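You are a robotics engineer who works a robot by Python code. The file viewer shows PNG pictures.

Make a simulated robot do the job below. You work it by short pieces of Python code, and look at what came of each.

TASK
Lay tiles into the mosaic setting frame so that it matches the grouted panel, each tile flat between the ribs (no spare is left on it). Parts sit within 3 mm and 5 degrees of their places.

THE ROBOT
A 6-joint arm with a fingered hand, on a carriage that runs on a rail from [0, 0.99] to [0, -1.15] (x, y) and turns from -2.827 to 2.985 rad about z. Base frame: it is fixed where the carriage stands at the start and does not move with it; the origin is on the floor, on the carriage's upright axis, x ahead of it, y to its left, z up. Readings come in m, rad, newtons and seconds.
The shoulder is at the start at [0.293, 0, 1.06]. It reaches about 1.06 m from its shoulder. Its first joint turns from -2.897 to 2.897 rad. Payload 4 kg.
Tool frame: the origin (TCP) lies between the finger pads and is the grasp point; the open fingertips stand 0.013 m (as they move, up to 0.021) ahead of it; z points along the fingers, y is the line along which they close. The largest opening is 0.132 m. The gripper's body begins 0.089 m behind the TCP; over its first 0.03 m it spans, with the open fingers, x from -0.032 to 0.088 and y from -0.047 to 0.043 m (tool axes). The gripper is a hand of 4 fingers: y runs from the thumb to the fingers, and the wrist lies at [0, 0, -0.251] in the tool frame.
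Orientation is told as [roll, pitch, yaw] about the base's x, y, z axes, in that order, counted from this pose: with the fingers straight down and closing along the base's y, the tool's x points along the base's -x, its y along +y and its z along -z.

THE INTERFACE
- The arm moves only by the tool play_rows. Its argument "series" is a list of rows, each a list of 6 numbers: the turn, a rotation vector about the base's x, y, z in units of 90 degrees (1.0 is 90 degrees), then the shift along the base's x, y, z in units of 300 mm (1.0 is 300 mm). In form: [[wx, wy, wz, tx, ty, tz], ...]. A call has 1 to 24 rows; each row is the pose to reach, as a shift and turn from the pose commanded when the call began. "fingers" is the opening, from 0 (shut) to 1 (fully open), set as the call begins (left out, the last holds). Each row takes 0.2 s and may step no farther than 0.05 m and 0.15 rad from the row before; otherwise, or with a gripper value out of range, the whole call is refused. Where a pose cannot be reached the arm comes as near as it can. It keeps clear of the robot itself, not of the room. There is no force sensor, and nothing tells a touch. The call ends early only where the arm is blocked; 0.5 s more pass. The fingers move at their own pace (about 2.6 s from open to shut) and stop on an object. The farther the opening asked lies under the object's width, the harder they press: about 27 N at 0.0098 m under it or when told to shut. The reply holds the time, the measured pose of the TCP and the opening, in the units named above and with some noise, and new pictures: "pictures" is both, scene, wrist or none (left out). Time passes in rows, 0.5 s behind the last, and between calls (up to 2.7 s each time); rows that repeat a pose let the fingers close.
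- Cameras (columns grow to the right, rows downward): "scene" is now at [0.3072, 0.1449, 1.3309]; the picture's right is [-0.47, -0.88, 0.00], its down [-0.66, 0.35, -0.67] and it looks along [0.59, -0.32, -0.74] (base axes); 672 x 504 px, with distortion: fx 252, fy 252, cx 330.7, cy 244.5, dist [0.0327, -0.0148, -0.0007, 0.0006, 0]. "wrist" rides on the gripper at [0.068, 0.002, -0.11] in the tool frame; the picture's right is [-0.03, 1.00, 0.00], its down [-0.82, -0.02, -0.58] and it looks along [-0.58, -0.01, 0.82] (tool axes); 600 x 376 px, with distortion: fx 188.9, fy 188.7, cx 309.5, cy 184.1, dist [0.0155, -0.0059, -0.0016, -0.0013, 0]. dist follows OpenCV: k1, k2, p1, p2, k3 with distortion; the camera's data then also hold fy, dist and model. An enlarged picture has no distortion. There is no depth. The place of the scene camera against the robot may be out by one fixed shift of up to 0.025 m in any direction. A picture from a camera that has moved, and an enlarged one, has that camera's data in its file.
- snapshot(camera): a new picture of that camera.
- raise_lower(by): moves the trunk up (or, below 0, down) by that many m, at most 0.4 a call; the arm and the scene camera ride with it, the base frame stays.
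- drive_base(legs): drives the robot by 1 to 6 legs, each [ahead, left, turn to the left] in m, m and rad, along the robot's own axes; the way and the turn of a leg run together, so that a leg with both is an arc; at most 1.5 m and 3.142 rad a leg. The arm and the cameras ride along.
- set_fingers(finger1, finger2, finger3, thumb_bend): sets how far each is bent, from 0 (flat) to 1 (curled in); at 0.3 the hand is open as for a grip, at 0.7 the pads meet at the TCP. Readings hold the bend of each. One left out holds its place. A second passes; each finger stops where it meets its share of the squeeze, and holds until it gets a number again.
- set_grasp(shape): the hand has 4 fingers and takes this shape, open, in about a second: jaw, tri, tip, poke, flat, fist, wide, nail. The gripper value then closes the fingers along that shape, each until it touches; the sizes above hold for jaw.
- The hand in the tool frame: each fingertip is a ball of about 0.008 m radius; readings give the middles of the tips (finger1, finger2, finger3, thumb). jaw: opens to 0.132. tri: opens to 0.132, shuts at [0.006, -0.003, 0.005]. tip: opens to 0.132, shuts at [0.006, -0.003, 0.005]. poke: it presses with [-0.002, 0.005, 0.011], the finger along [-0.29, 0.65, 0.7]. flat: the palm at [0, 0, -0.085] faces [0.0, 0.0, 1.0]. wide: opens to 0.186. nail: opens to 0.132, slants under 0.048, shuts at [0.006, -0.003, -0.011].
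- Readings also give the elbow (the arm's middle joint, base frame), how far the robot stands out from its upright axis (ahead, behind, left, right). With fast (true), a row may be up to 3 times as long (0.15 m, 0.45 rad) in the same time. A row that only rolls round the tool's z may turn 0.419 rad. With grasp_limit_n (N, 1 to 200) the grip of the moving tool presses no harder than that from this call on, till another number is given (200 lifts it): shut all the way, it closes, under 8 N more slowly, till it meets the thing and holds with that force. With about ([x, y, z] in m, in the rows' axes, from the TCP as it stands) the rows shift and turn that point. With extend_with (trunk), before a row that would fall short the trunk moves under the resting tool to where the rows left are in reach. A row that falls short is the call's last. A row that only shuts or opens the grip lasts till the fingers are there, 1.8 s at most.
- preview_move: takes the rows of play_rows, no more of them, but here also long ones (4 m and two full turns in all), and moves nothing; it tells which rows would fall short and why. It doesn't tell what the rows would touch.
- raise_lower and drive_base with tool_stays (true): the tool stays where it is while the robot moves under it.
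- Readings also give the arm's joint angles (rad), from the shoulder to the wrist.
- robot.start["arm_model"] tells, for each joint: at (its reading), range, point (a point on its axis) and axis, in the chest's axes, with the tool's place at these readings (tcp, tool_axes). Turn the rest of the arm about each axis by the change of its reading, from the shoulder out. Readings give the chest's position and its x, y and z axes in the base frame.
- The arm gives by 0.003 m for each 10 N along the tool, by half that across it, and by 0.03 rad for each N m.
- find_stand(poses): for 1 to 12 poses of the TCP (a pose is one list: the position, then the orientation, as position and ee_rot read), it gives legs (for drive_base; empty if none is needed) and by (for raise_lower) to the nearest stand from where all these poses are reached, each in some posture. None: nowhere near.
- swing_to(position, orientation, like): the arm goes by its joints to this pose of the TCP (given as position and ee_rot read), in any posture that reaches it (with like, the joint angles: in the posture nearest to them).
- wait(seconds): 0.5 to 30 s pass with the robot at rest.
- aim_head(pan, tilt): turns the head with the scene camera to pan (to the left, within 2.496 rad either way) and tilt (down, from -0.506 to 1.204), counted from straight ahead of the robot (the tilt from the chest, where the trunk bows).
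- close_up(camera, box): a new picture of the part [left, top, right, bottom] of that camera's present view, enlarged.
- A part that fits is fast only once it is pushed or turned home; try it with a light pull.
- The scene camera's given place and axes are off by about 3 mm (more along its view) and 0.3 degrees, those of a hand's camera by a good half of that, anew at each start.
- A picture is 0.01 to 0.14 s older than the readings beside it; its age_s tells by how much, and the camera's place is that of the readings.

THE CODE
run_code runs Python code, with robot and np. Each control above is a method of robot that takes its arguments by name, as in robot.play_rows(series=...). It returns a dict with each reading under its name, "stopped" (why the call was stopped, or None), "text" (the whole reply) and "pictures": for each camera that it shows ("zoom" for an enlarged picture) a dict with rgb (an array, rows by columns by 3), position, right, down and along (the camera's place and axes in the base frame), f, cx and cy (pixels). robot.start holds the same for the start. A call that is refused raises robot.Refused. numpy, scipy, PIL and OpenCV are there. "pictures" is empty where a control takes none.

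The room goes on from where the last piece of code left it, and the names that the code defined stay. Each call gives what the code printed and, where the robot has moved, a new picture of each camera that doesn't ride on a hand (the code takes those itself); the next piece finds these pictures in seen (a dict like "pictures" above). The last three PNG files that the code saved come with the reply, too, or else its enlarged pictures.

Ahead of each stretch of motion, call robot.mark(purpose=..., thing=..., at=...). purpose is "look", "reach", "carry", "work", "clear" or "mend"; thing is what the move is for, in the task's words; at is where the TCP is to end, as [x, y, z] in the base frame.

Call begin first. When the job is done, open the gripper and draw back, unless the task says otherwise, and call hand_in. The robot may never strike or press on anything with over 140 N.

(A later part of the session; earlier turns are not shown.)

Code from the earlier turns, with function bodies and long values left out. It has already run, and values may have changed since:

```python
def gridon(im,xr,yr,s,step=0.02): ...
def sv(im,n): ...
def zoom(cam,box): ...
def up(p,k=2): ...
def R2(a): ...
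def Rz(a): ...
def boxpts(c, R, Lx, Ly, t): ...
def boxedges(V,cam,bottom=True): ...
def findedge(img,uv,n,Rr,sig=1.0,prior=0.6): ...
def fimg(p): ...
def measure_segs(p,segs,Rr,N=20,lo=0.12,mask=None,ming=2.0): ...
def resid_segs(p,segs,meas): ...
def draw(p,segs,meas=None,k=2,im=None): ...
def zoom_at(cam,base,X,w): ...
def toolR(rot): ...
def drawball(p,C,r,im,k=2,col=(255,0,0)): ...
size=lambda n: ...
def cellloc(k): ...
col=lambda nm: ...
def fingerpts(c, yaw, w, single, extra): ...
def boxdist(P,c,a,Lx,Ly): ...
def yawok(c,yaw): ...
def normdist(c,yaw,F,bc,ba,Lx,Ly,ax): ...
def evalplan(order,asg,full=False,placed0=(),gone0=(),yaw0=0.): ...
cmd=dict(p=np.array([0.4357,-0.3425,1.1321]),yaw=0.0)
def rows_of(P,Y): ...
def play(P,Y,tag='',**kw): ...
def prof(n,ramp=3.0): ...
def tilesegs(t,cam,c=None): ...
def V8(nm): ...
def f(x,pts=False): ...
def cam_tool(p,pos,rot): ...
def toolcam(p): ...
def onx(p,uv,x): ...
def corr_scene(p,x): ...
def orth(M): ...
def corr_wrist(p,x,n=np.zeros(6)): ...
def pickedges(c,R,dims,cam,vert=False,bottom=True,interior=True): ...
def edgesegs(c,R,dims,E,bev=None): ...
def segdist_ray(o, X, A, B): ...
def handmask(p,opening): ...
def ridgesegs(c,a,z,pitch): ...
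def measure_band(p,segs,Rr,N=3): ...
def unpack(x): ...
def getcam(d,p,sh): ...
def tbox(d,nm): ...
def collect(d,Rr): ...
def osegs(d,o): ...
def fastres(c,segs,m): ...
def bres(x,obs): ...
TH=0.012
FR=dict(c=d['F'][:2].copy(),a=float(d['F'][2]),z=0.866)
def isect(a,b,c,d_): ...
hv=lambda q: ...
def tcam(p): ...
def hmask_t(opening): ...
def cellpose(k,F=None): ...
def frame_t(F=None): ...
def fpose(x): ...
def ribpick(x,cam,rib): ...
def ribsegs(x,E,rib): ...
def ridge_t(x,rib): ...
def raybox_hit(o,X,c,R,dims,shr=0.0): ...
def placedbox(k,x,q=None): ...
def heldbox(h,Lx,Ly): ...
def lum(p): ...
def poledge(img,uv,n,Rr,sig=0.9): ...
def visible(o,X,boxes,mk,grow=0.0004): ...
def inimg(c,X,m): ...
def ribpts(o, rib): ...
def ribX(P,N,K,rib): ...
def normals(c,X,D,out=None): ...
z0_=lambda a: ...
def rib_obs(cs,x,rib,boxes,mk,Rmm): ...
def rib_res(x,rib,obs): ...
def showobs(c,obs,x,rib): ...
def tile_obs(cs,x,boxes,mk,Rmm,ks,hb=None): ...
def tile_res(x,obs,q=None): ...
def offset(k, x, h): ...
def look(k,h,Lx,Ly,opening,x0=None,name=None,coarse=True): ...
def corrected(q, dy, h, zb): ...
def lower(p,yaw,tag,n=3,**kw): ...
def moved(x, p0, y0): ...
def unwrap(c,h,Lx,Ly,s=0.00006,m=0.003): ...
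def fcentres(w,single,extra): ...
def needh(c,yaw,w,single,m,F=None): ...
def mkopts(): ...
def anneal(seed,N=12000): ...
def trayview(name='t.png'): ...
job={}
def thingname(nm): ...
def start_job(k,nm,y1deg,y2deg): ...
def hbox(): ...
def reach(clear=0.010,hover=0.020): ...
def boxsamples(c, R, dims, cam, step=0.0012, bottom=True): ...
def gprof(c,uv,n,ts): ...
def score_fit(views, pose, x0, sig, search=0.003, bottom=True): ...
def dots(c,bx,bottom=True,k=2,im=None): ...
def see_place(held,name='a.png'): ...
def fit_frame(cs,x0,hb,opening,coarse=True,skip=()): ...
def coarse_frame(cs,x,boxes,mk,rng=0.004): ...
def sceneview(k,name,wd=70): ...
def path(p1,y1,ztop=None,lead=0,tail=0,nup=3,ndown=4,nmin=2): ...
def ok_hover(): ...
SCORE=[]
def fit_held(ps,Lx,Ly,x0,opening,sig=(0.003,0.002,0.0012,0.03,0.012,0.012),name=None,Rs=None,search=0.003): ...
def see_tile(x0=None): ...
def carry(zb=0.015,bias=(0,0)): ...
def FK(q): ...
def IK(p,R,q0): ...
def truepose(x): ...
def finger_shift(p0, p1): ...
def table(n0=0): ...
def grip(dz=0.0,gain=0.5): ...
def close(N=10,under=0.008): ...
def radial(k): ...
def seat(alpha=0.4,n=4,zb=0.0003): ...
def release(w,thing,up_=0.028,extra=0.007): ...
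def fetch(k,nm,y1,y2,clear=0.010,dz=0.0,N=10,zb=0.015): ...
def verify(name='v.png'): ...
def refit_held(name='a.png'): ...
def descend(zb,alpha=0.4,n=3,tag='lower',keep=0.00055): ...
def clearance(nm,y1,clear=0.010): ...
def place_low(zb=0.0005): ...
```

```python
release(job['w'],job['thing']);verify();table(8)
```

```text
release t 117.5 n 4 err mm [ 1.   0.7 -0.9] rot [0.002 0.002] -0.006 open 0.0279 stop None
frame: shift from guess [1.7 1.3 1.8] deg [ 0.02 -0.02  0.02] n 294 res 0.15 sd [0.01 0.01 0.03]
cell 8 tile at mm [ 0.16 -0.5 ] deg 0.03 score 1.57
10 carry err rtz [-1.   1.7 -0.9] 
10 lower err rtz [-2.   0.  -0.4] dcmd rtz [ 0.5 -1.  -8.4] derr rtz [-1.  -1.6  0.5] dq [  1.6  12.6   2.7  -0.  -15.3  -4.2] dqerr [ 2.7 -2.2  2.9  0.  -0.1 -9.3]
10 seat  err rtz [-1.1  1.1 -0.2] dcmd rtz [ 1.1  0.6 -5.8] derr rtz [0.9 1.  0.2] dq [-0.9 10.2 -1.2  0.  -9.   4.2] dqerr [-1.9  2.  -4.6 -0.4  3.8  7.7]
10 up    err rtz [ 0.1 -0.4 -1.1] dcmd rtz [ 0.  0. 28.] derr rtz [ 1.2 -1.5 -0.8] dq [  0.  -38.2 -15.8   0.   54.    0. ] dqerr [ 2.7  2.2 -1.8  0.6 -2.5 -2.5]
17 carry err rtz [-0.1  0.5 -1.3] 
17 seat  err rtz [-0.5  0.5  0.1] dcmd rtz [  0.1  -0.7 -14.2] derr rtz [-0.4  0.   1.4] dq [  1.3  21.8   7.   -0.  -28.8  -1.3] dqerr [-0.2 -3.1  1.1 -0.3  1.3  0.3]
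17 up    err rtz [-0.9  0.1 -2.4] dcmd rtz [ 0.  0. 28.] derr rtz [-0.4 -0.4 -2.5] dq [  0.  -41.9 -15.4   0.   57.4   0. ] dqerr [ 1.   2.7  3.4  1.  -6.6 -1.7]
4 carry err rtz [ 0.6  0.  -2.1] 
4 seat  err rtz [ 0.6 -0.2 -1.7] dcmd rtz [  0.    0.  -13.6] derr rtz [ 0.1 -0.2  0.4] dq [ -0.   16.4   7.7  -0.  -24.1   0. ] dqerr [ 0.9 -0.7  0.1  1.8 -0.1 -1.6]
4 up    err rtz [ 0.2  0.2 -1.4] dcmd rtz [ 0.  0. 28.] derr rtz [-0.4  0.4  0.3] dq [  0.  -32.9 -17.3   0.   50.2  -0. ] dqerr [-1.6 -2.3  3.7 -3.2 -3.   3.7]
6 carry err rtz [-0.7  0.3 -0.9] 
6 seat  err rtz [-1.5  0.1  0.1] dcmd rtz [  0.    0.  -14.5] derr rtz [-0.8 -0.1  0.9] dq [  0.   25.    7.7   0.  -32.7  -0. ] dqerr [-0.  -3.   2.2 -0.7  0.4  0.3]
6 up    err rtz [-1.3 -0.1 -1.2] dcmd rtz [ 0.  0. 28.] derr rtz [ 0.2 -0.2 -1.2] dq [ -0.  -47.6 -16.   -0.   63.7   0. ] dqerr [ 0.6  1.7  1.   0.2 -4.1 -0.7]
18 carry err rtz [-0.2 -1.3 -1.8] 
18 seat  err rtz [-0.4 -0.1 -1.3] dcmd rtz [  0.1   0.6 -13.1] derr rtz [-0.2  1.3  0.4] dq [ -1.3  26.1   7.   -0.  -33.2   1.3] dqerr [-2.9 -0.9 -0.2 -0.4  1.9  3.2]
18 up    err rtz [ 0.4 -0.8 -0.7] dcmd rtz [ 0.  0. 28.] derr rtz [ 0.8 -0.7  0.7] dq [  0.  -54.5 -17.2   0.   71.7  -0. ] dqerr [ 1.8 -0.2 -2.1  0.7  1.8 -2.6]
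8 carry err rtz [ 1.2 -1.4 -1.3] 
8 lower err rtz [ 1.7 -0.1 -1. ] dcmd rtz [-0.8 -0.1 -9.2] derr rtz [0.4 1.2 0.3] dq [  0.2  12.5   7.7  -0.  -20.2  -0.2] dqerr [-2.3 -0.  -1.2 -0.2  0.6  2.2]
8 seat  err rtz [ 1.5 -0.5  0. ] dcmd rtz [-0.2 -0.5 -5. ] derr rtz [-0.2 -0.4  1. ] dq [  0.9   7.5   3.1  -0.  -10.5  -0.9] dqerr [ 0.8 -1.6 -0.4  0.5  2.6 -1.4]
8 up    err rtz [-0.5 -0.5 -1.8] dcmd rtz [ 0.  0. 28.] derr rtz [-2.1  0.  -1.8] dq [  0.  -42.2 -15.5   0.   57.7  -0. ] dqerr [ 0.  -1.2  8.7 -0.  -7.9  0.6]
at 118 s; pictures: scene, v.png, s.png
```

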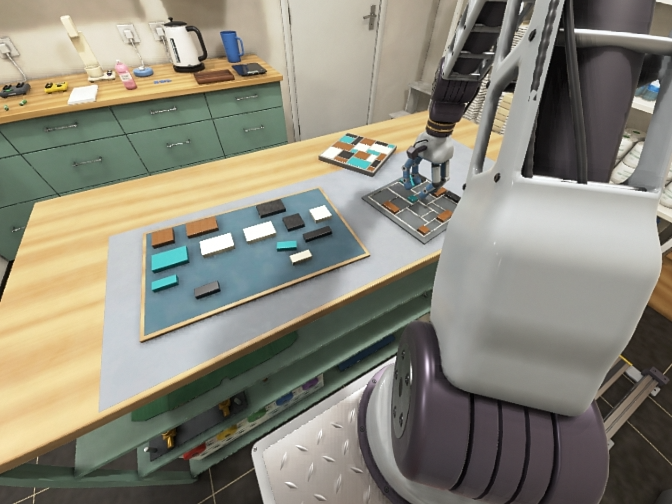

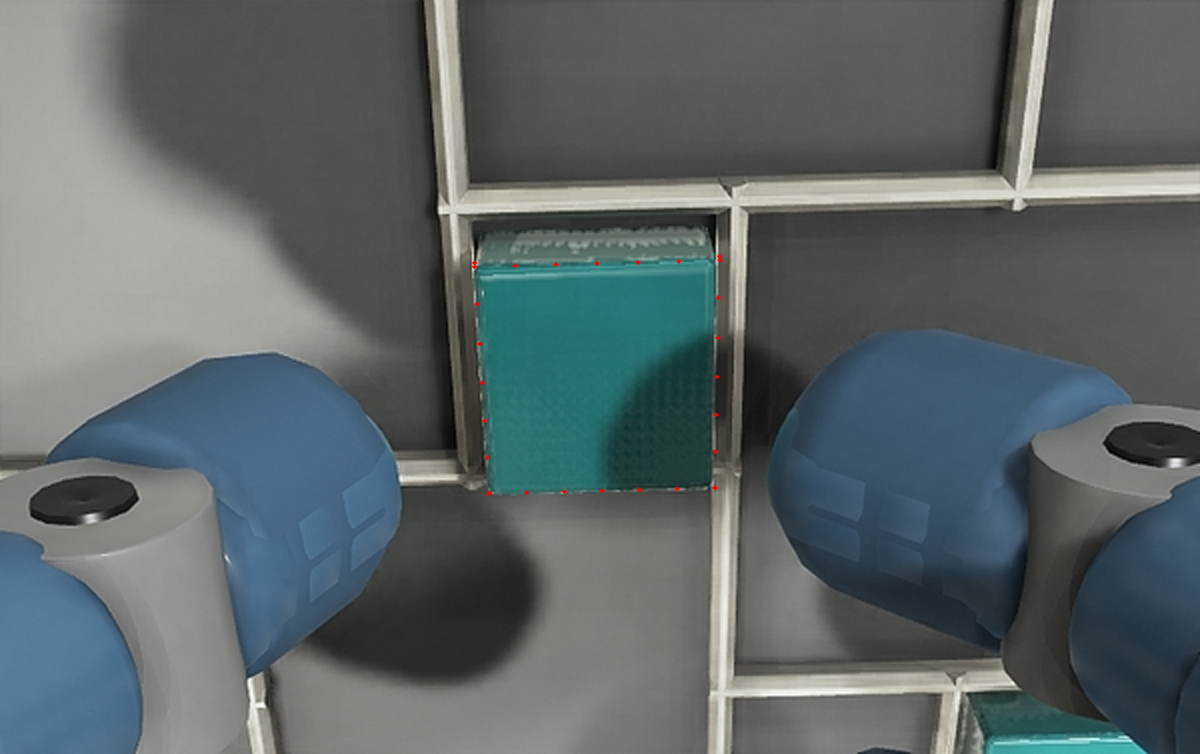

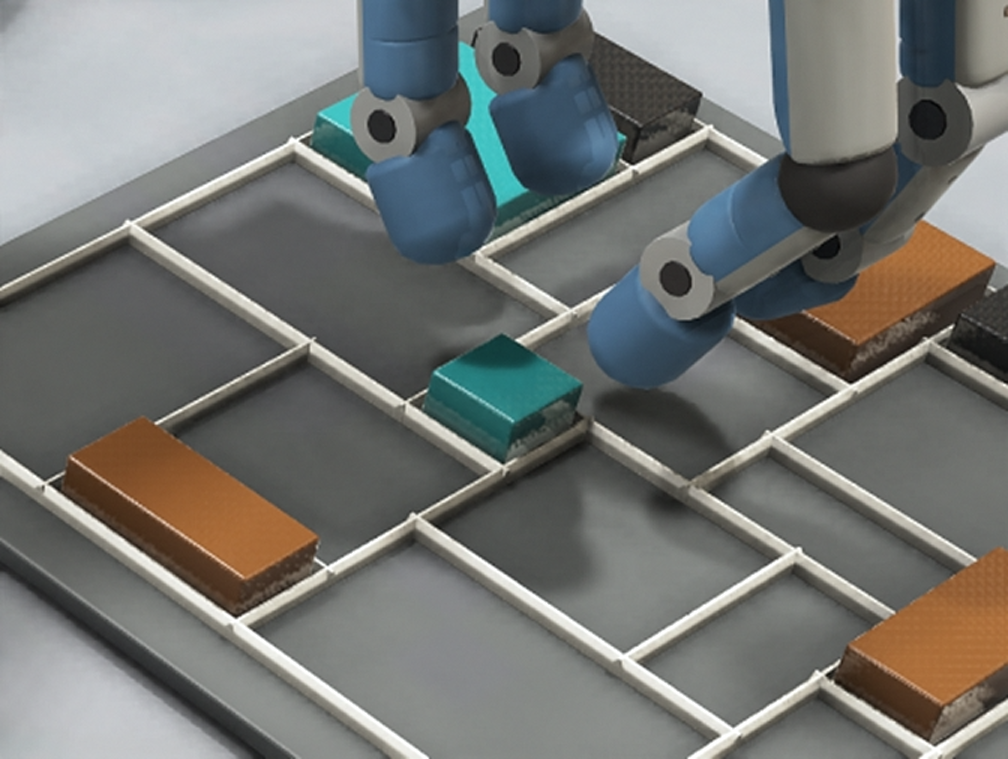

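```python
def descend(zb,alpha=None,n=3,tag='lower',keep=0.00045):
    q,dy,tilt=job['off'];pt,Rt=truepose(job['x']);a=np.arctan2(cmd['p'][1],cmd['p'][0]-0.292);e=Rz(-a)@(pt-cmd['p'])
    de=np.array([-0.0002-0.1*e[0],-0.75*e[1],0.85*(-0.0005-e[2])]);qr=Rz(FR['a']-a)@q+de;qr[0]*=0.85;qe=Rz(a-FR['a'])@qr
    ey=(np.arctan2(Rt[1,0],Rt[0,0])-cmd['yaw']+np.pi)%(2*np.pi)-np.pi;dye=dy-0.5*ey
    if abs(dy)<0.007: dye=0
    if np.abs(q[:2]).max()<keep: qe[:2]=0
    p,yaw=corrected(qe,dye,job['h'],zb);print('step mm',((p-cmd['p'])*1000).round(2),np.degrees(yaw-cmd['yaw']).round(2))
    return lower(p,yaw,tag,n=n)
def fetch(k,nm,y1,y2,clear=0.010,dz=0.0,N=10,zb=0.015):
    start_job(k,nm,y1,y2);reach(clear)
    if not ok_hover(): print('STOP at hover');return False
    grip(dz);close(N);h=job['h']
    if (abs(job['opr']-job['w']+0.003)>0.004 and not job['single']) or SCORE[-1]<1.5 or abs(h[2]-job['hpre'][2])>0.003: print('STOP after close');return False
    carry(zb,bias=0.0002*radial(k));refit_held();job['off']=offset(job['k'],job['x'],job['h']);return True
fetch(9,'W22',-93,-81)
```

```text
reach t 119.9 n 10 err mm [ 2.3 -0.7  0. ] rot [ 0.    -0.003] -0.005 open 0.0555 stop None
held mm [ -1.71   0.09 -25.7 ] deg [-0.01  0.   -0.02] score 2.54
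down t 120.8 n 3 err mm [ 2.1 -0.3  0.5] rot [ 0.    -0.003] -0.002 open 0.0555 stop None
held mm [-1.54  0.05 -5.9 ] deg [ 0.21  0.   -0.02] score 2.51
close t 121.8 n 1 err mm [ 2.2 -0.3  0.4] rot [ 0.    -0.003] -0.002 open 0.0428 stop None
[[0.0188, 0.028, 0.0052], [-0.018, 0.0279, 0.0054], [-0.0184, -0.0296, 0.0055], [0.0177, -0.0293, 0.0048]]
held mm [-1.48  0.32 -5.18] deg [-0.36  0.25 -0.07] score 2.46
carry t 124.7 n 13 err mm [ 0.8 -2.7 -0.3] rot [-0.003  0.005] -0.006 open 0.0424 stop None
frame: shift from guess [-2.4  0.7  1. ] deg [ 0.37  0.21 -0.29] n 278 res 0.17 sd [0.01 0.01 0.02]
offset in frame axes mm [-0.66 -2.63 13.87] yaw -0.37 tilt [-0.05 -0.22]
pads [ 0.4  -0.22  0.56 -0.25]
slip mm [-0.    0.01] side 0.09 pitch -0.05 score 2.45
offset in frame axes mm [-0.57 -2.62 13.88] yaw -0.37 tilt [-0.05 -0.24]
at 125 s; pictures: scene, h.png, b.png, a.png
```

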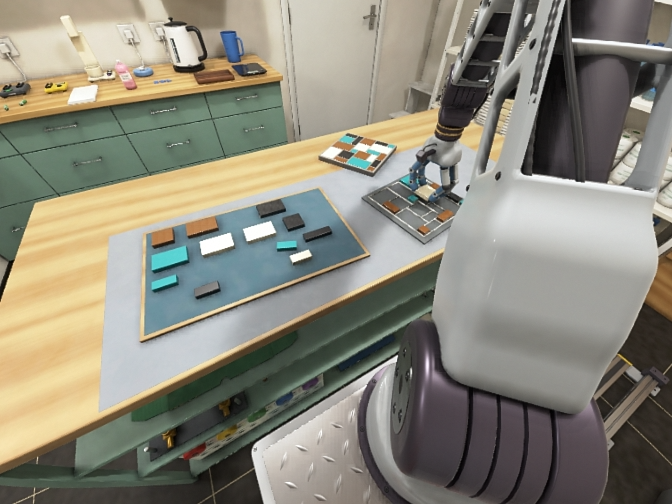

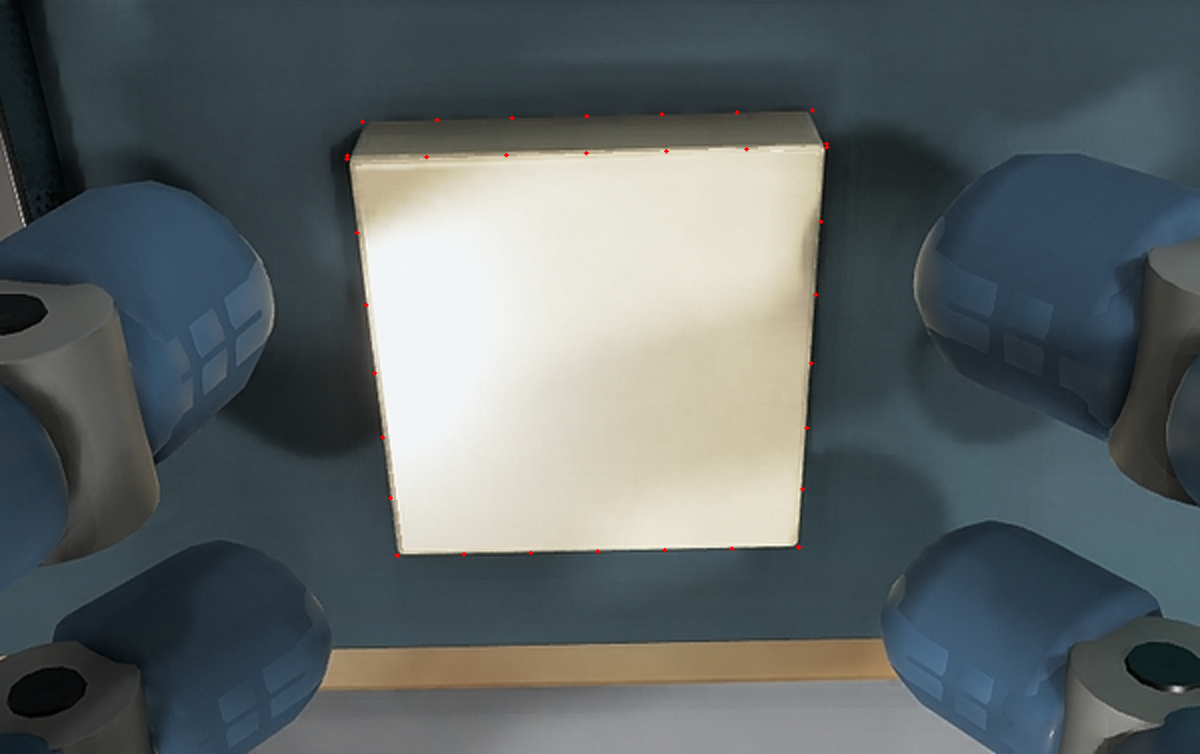

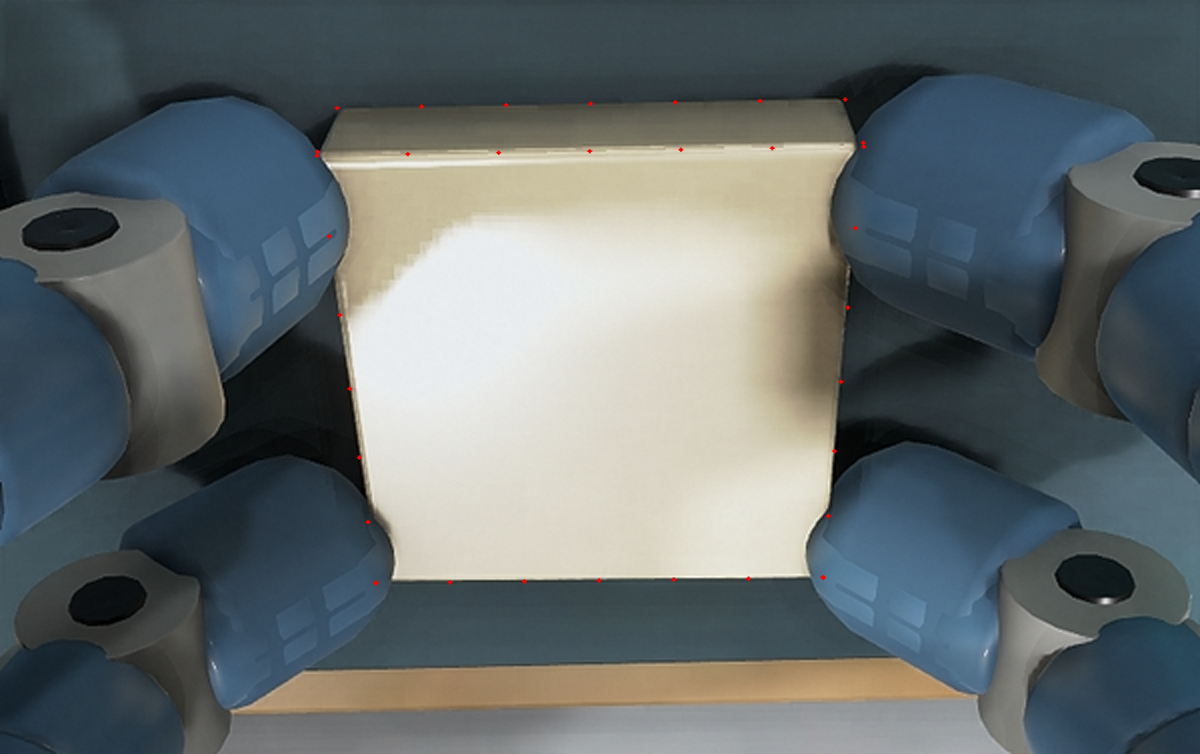

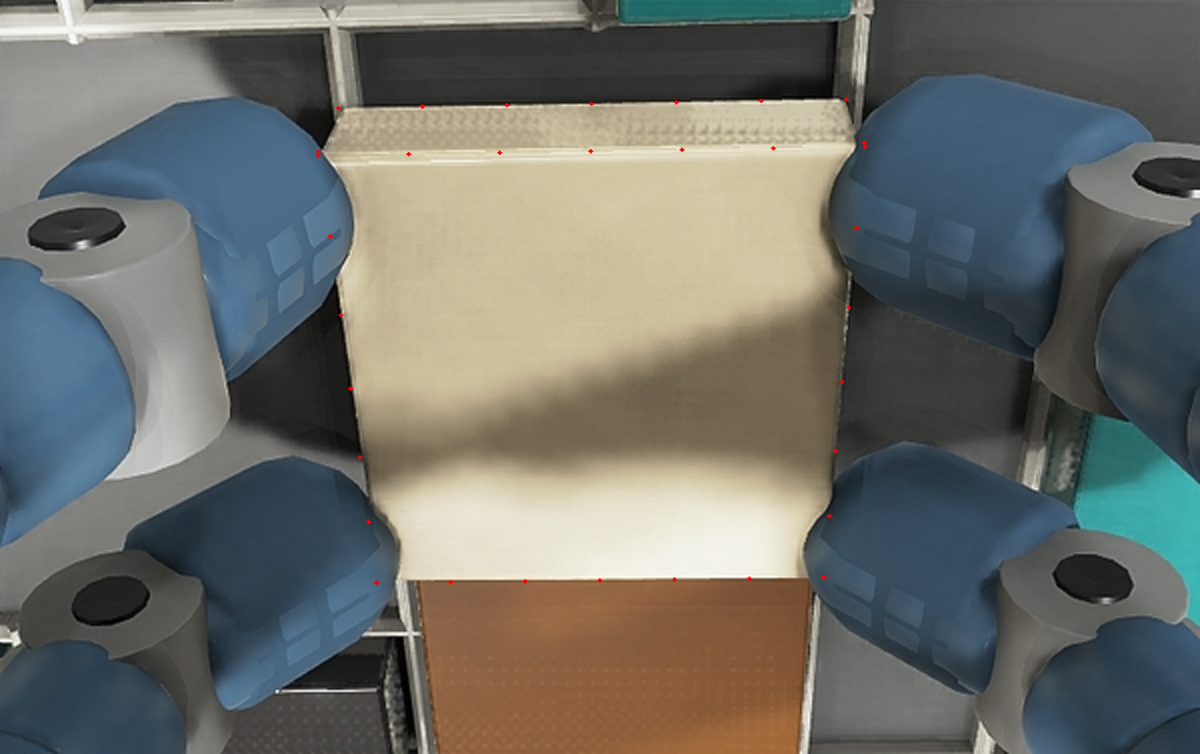

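```python
place_low(0.0003)
```

```text
step mm [-0.56  1.11 -8.92] 0.0
lower t 125.6 n 3 err mm [ 1.5 -1.9  0.9] rot [-0.001  0.005] -0.006 open 0.0424 stop None
frame: shift from guess [ 0.9 -1.1 -1. ] deg [ 0.03 -0.    0.02] n 285 res 0.19 sd [0.01 0.01 0.02]
offset in frame axes mm [ 0.1  -0.49  5.99] yaw -0.4 tilt [-0.05 -0.22]
step mm [-0.31 -0.19 -5.35] 0.0
seat t 126.3 n 2 err mm [ 1.1 -1.7  1.2] rot [-0.003  0.005] -0.006 open 0.0418 stop None
frame: shift from guess [ 0.2 -0.1 -0.1] deg [-0.01  0.01 -0.02] n 262 res 0.17 sd [0.01 0.01 0.02]
offset in frame axes mm [-0.1  -0.38  0.76] yaw -0.39 tilt [-0.04 -0.24]
release t 128.4 n 4 err mm [ 1.4 -1.1  1.1] rot [-0.001  0.005] -0.006 open 0.0524 stop None
frame: shift from guess [0.2 0.1 0.7] deg [-0.   -0.03  0.04] n 317 res 0.16 sd [0.01 0.01 0.02]
cell 9 tile at mm [ 0.1  -0.61] deg 0.02 score 2.31
at 128 s; pictures: scene, a.png, v.png, s.png
```

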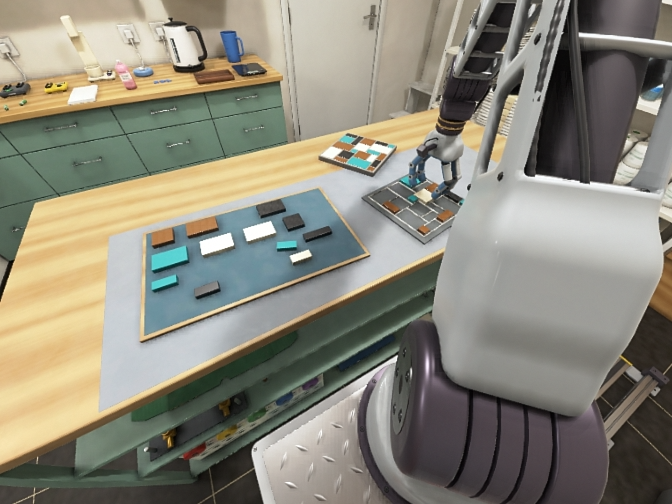

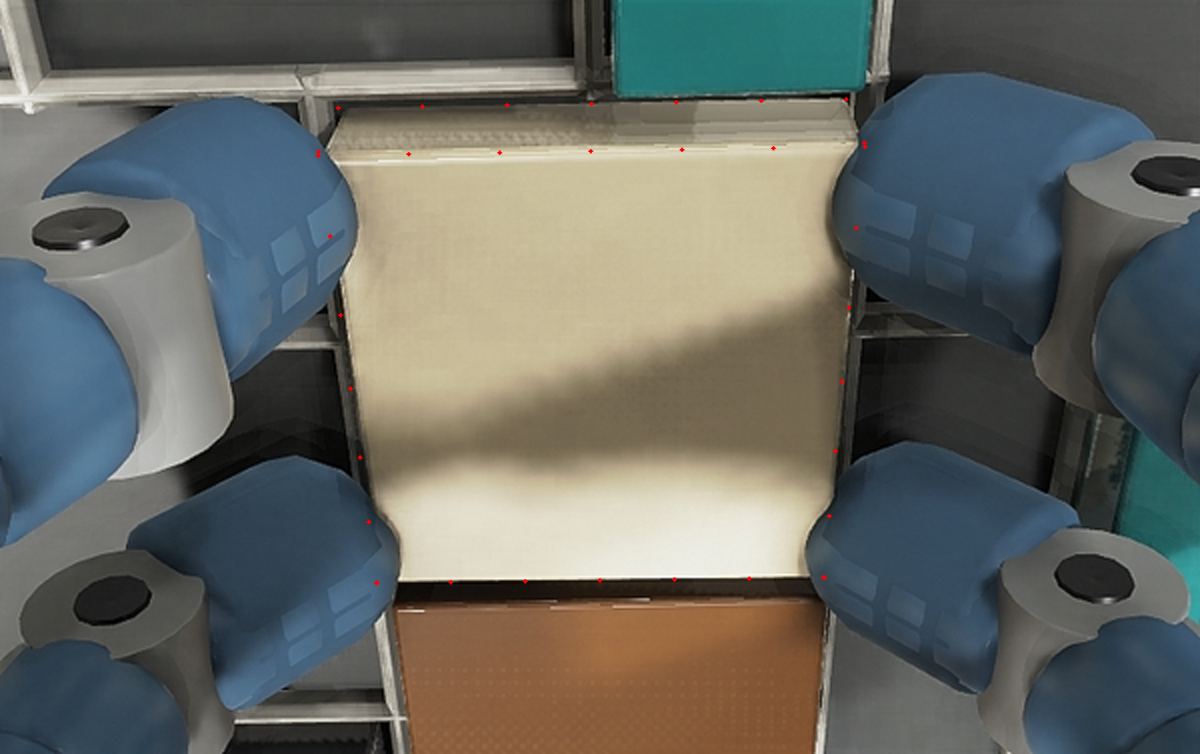

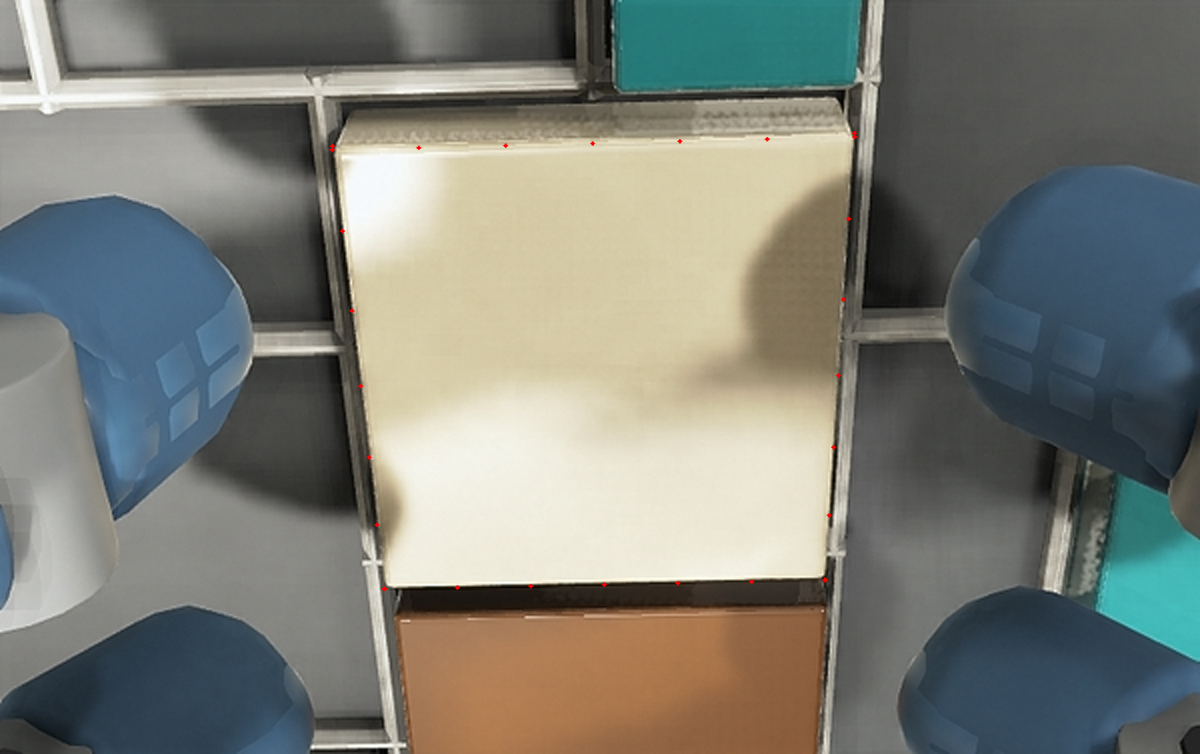

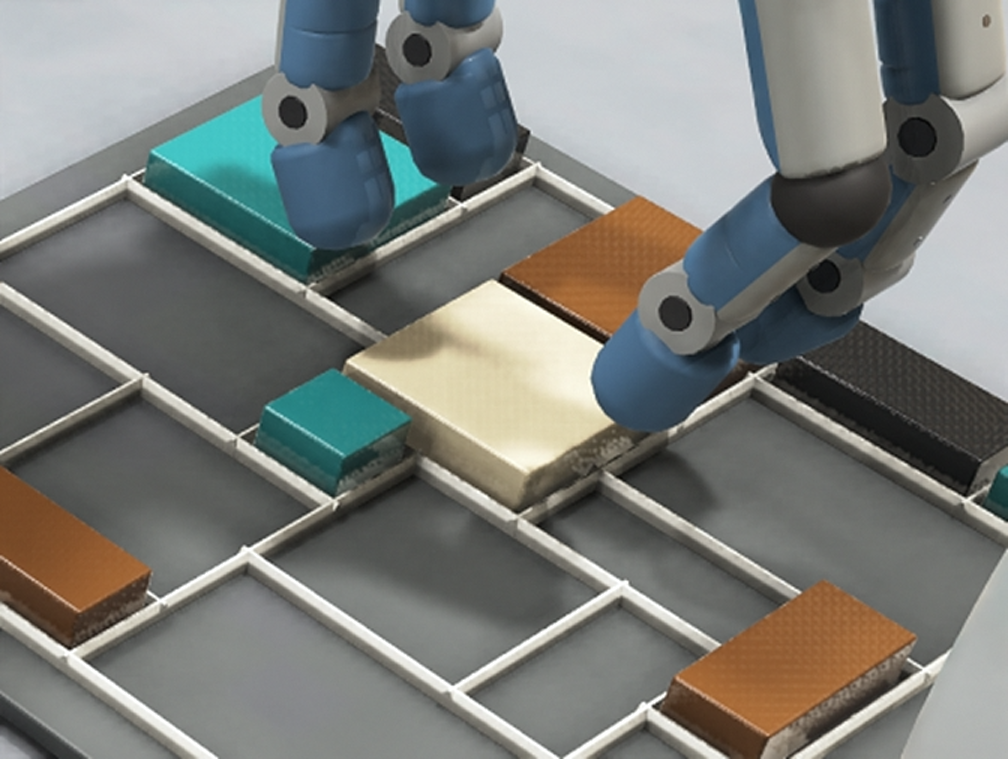

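```python
fetch(5,'K13',-93,-81,dz=0.0003,zb=0.016)
```

```text
reach t 131.0 n 11 err mm [1.3 2.2 1.3] rot [ 0.003 -0.001] -0.001 open 0.03 stop None
held mm [  1.19   0.61 -27.47] deg [-0.01  0.01 -0.  ] score 2.39
down t 132.1 n 3 err mm [ 1.9  1.8 -0.4] rot [0.001 0.001] 0.001 open 0.03 stop None
held mm [-0.22  1.05 -5.37] deg [-0.23  0.    0.05] score 2.24
close t 133.4 n 1 err mm [ 1.9  1.8 -0.4] rot [0.003 0.001] 0.001 open 0.0184 stop None
[[0.0175, 0.0167, 0.0035], [-0.0181, 0.0159, 0.0048], [-0.0179, -0.0163, 0.0059], [0.0176, -0.0154, 0.0046]]
held mm [-0.61  1.14 -4.53] deg [-0.37 -0.05  0.86] score 2.35
carry t 136.9 n 15 err mm [ 0.2 -0.7  0.1] rot [-0.003 -0.005] -0.001 open 0.018 stop None
frame: shift from guess [-0.8  0.3  1.2] deg [0.1  0.13 0.1 ] n 162 res 0.11 sd [0.01 0.02 0.03]
offset in frame axes mm [-0.25 -0.82 14.84] yaw -0.1 tilt [ 0.18 -0.76]
pads [ 0.44 -0.27  0.19 -0.19]
slip mm [-0.01  0.04] side 0.0 pitch 0.86 score 2.41
offset in frame axes mm [-0.25 -0.81 14.88] yaw -0.1 tilt [ 0.18 -0.76]
at 137 s; pictures: scene, h.png, b.png, a.png
```

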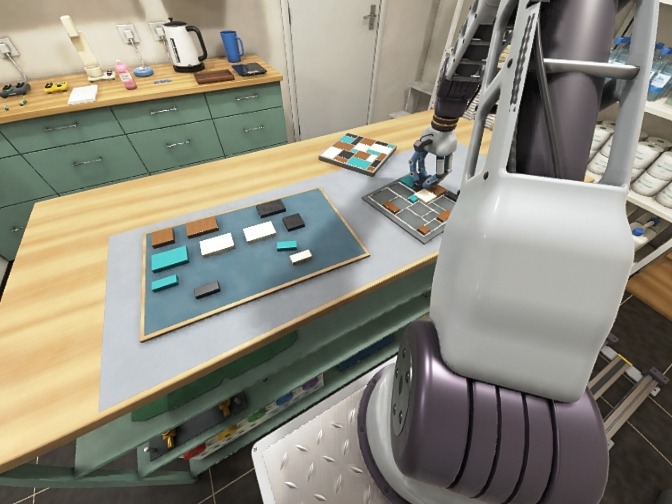

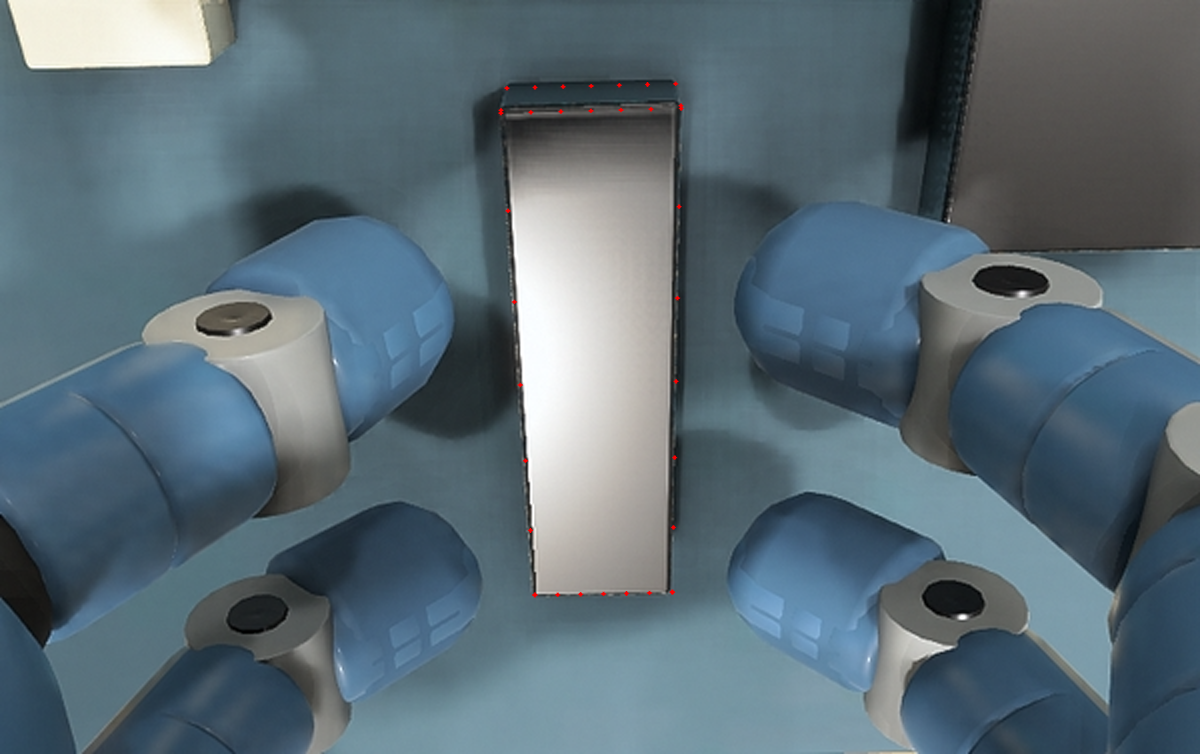

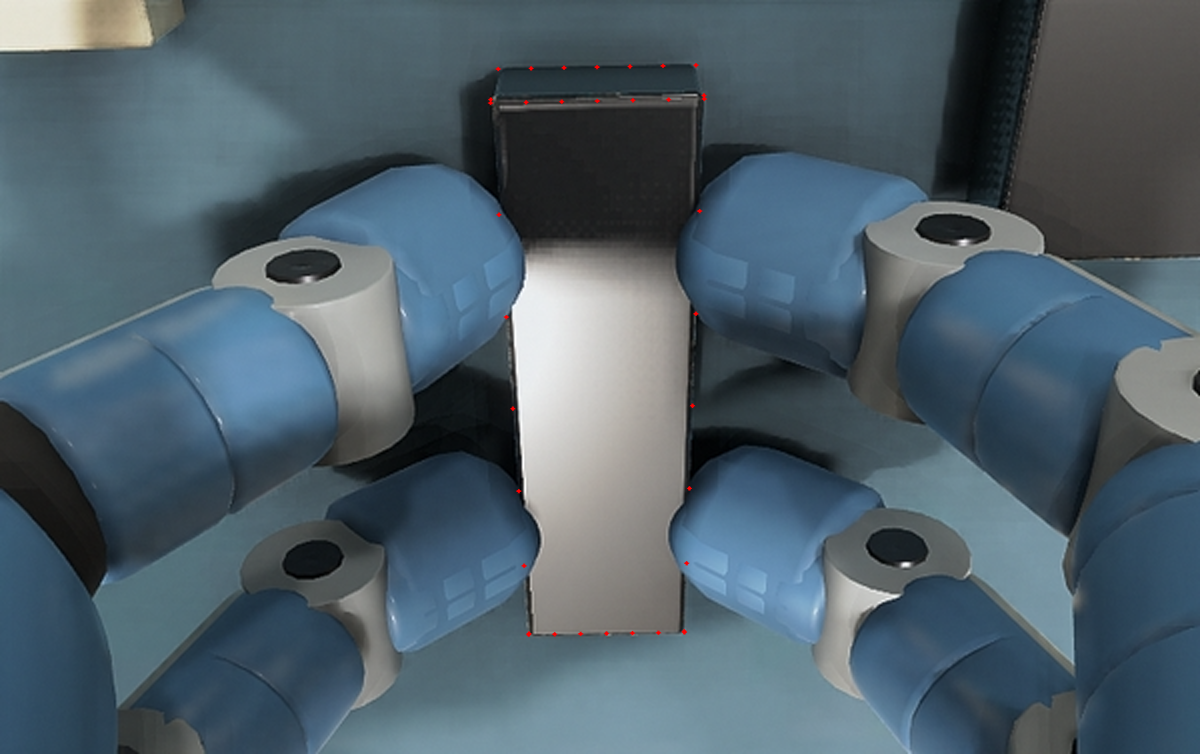

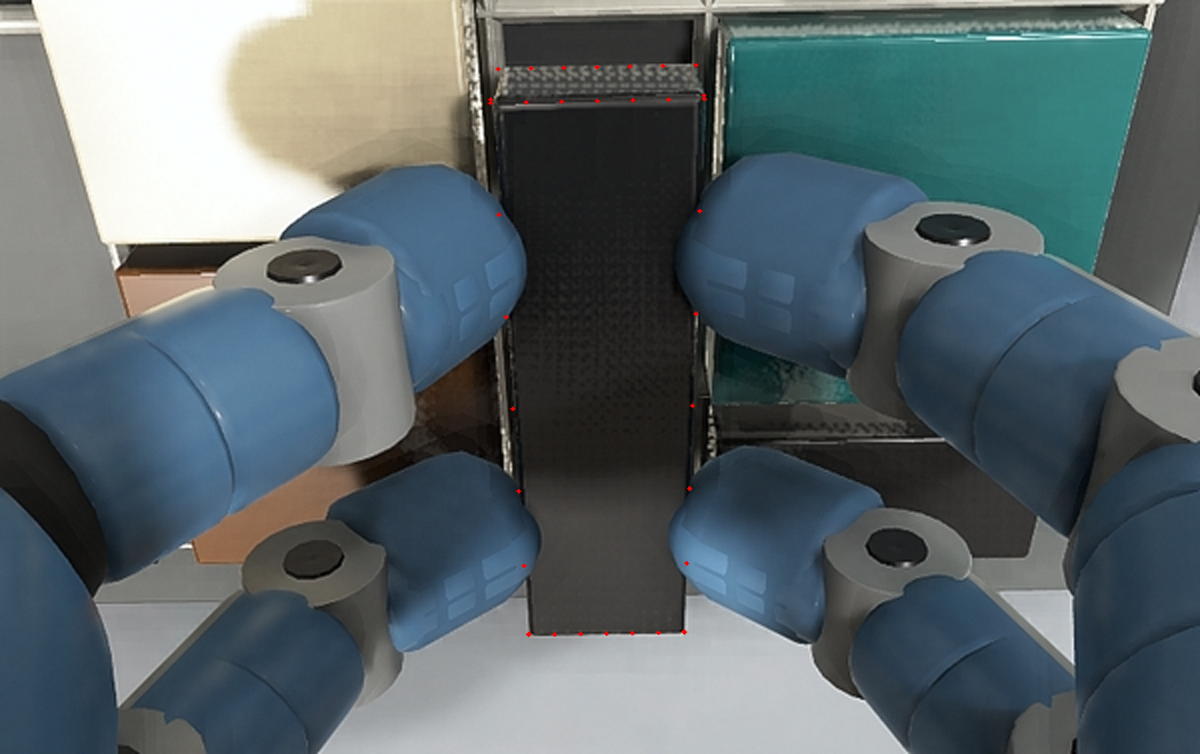

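```python
za=zoom('wrist',[259,95,359,158]);zb_=zoom('wrist',[259,160,359,223])
for pit in(0.0,0.015):
    h=job['h'].copy();h[5]=pit
    fit_held([za,zb_],job['l'],job['w'],h,job['op'],sig=(0.002,0.001,0.001,0.01,0.005,0.0003),search=0.001)
    fit_held([job['z1']],job['l'],job['w'],h,job['op'],sig=(0.002,0.001,0.001,0.01,0.005,0.0003),search=0.001)
bx=heldbox(job['h'],job['l'],job['w']);sv(dots(tcam(za),bx),'a.png');sv(dots(tcam(zb_),bx),'b.png')
im=np.hstack([up(job['z0'],3)[60:1000,690:1110],up(job['z1'],3)[60:1000,690:1110]]);sv(im,'c.png')
```

```text
held mm [-0.69  1.23 -4.8 ] deg [-0.36 -0.02  0.  ] score 2.13
held mm [-0.53  1.14 -4.5 ] deg [-0.38 -0.06  0.  ] score 2.23
held mm [-0.93  1.29 -4.02] deg [-0.5  -0.05  0.86] score 2.17
held mm [-0.62  1.14 -4.49] deg [-0.37 -0.05  0.86] score 2.4
at 137 s; pictures: a.png, b.png, c.png
```

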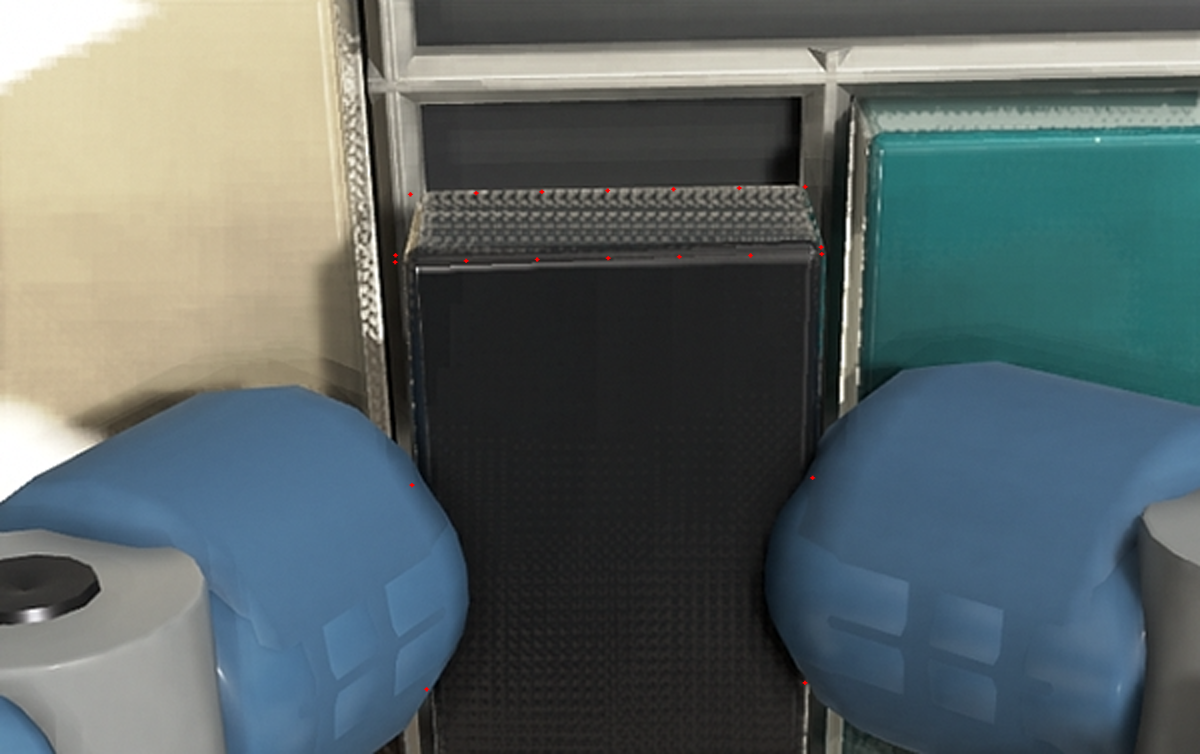

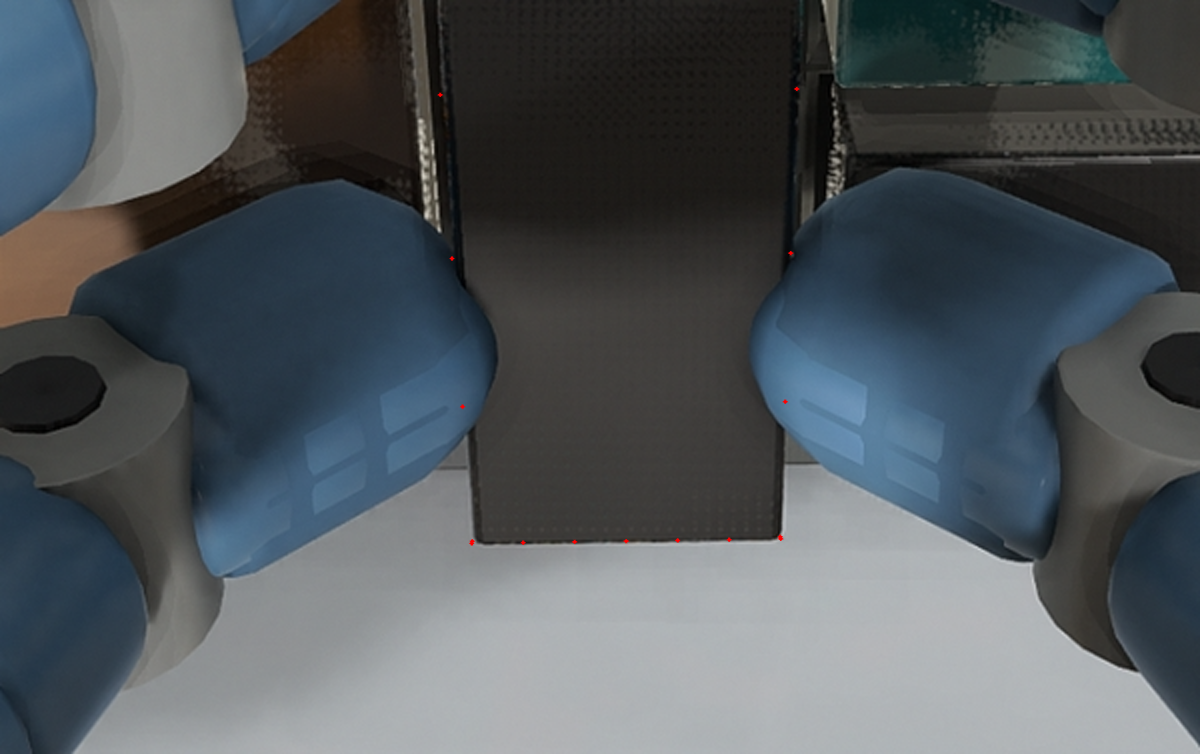

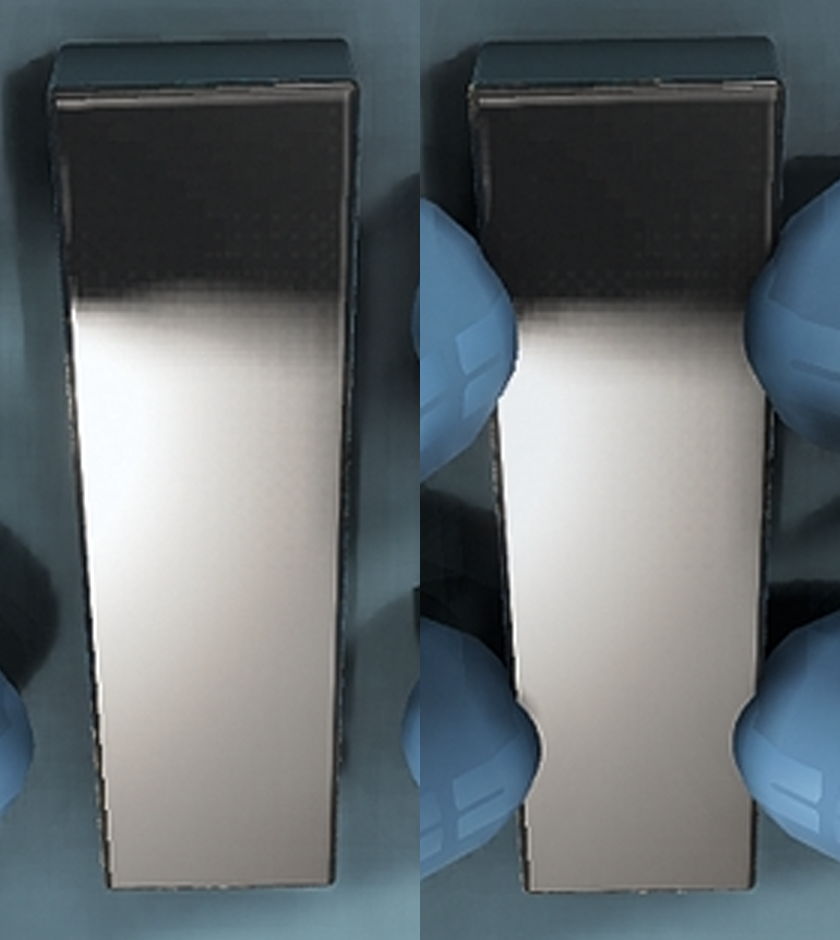

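```python
job['h'][1]=0.00125;job['off']=offset(job['k'],job['x'],job['h'])
def zb_high(extra=0.0008): return TH+0.013+extra-(TH-job['h'][2])
print(zb_high());descend(zb_high(),n=3);see_place(False)
```

```text
offset in frame axes mm [-0.14 -0.81 14.88] yaw -0.1 tilt [ 0.18 -0.76]
0.009309050447137545
step mm [-0.16  0.21 -6.13] 0.0
lower t 137.7 n 3 err mm [ 0.8 -0.  -0.4] rot [-0.003 -0.005] -0.001 open 0.018 stop None
frame: shift from guess [ 0.5  0.1 -0.9] deg [0.   0.   0.01] n 142 res 0.09 sd [0.01 0.02 0.03]
offset in frame axes mm [-0.34 -0.07  9.63] yaw -0.1 tilt [ 0.18 -0.75]
at 138 s; pictures: scene, a.png
```

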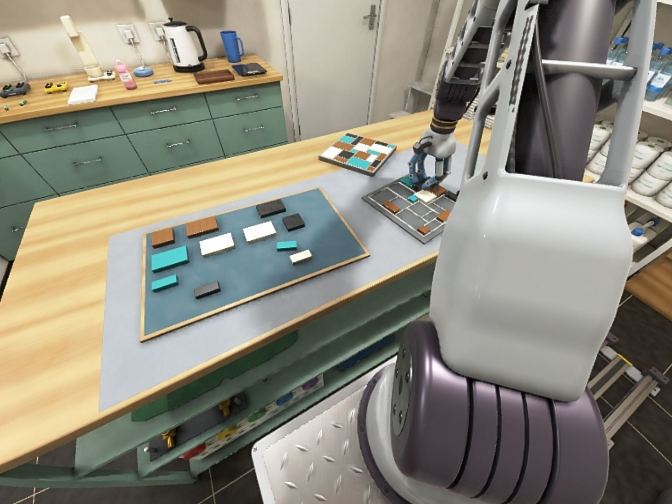

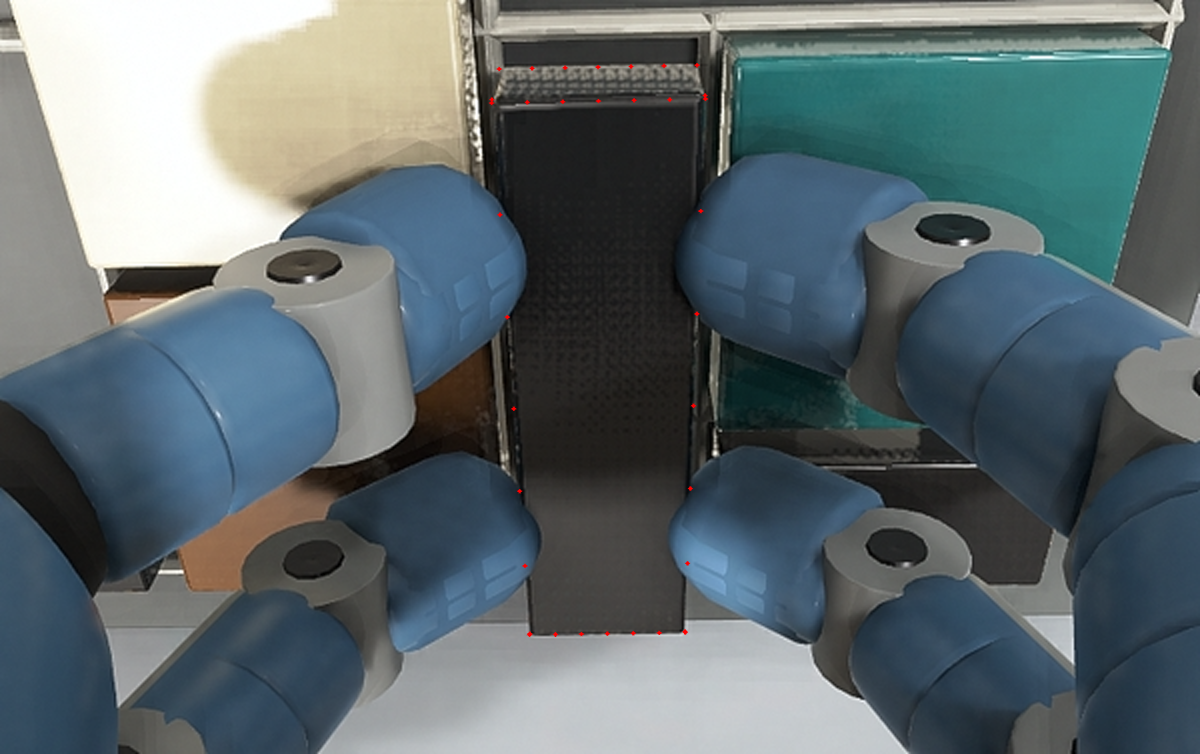

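```python
release(job['w'],job['thing'],up_=0.02);verify()
```

```text
release t 139.7 n 4 err mm [-0.5 -0.1  0.3] rot [-0.003 -0.005] -0.001 open 0.0278 stop None
frame: shift from guess [0.1 0.2 1.2] deg [ 0.01 -0.04  0.02] n 209 res 0.09 sd [0.01 0.02 0.03]
cell 5 tile at mm [-0.35 -0.  ] deg -0.03 score 1.71
at 140 s; pictures: scene, v.png, s.png
```

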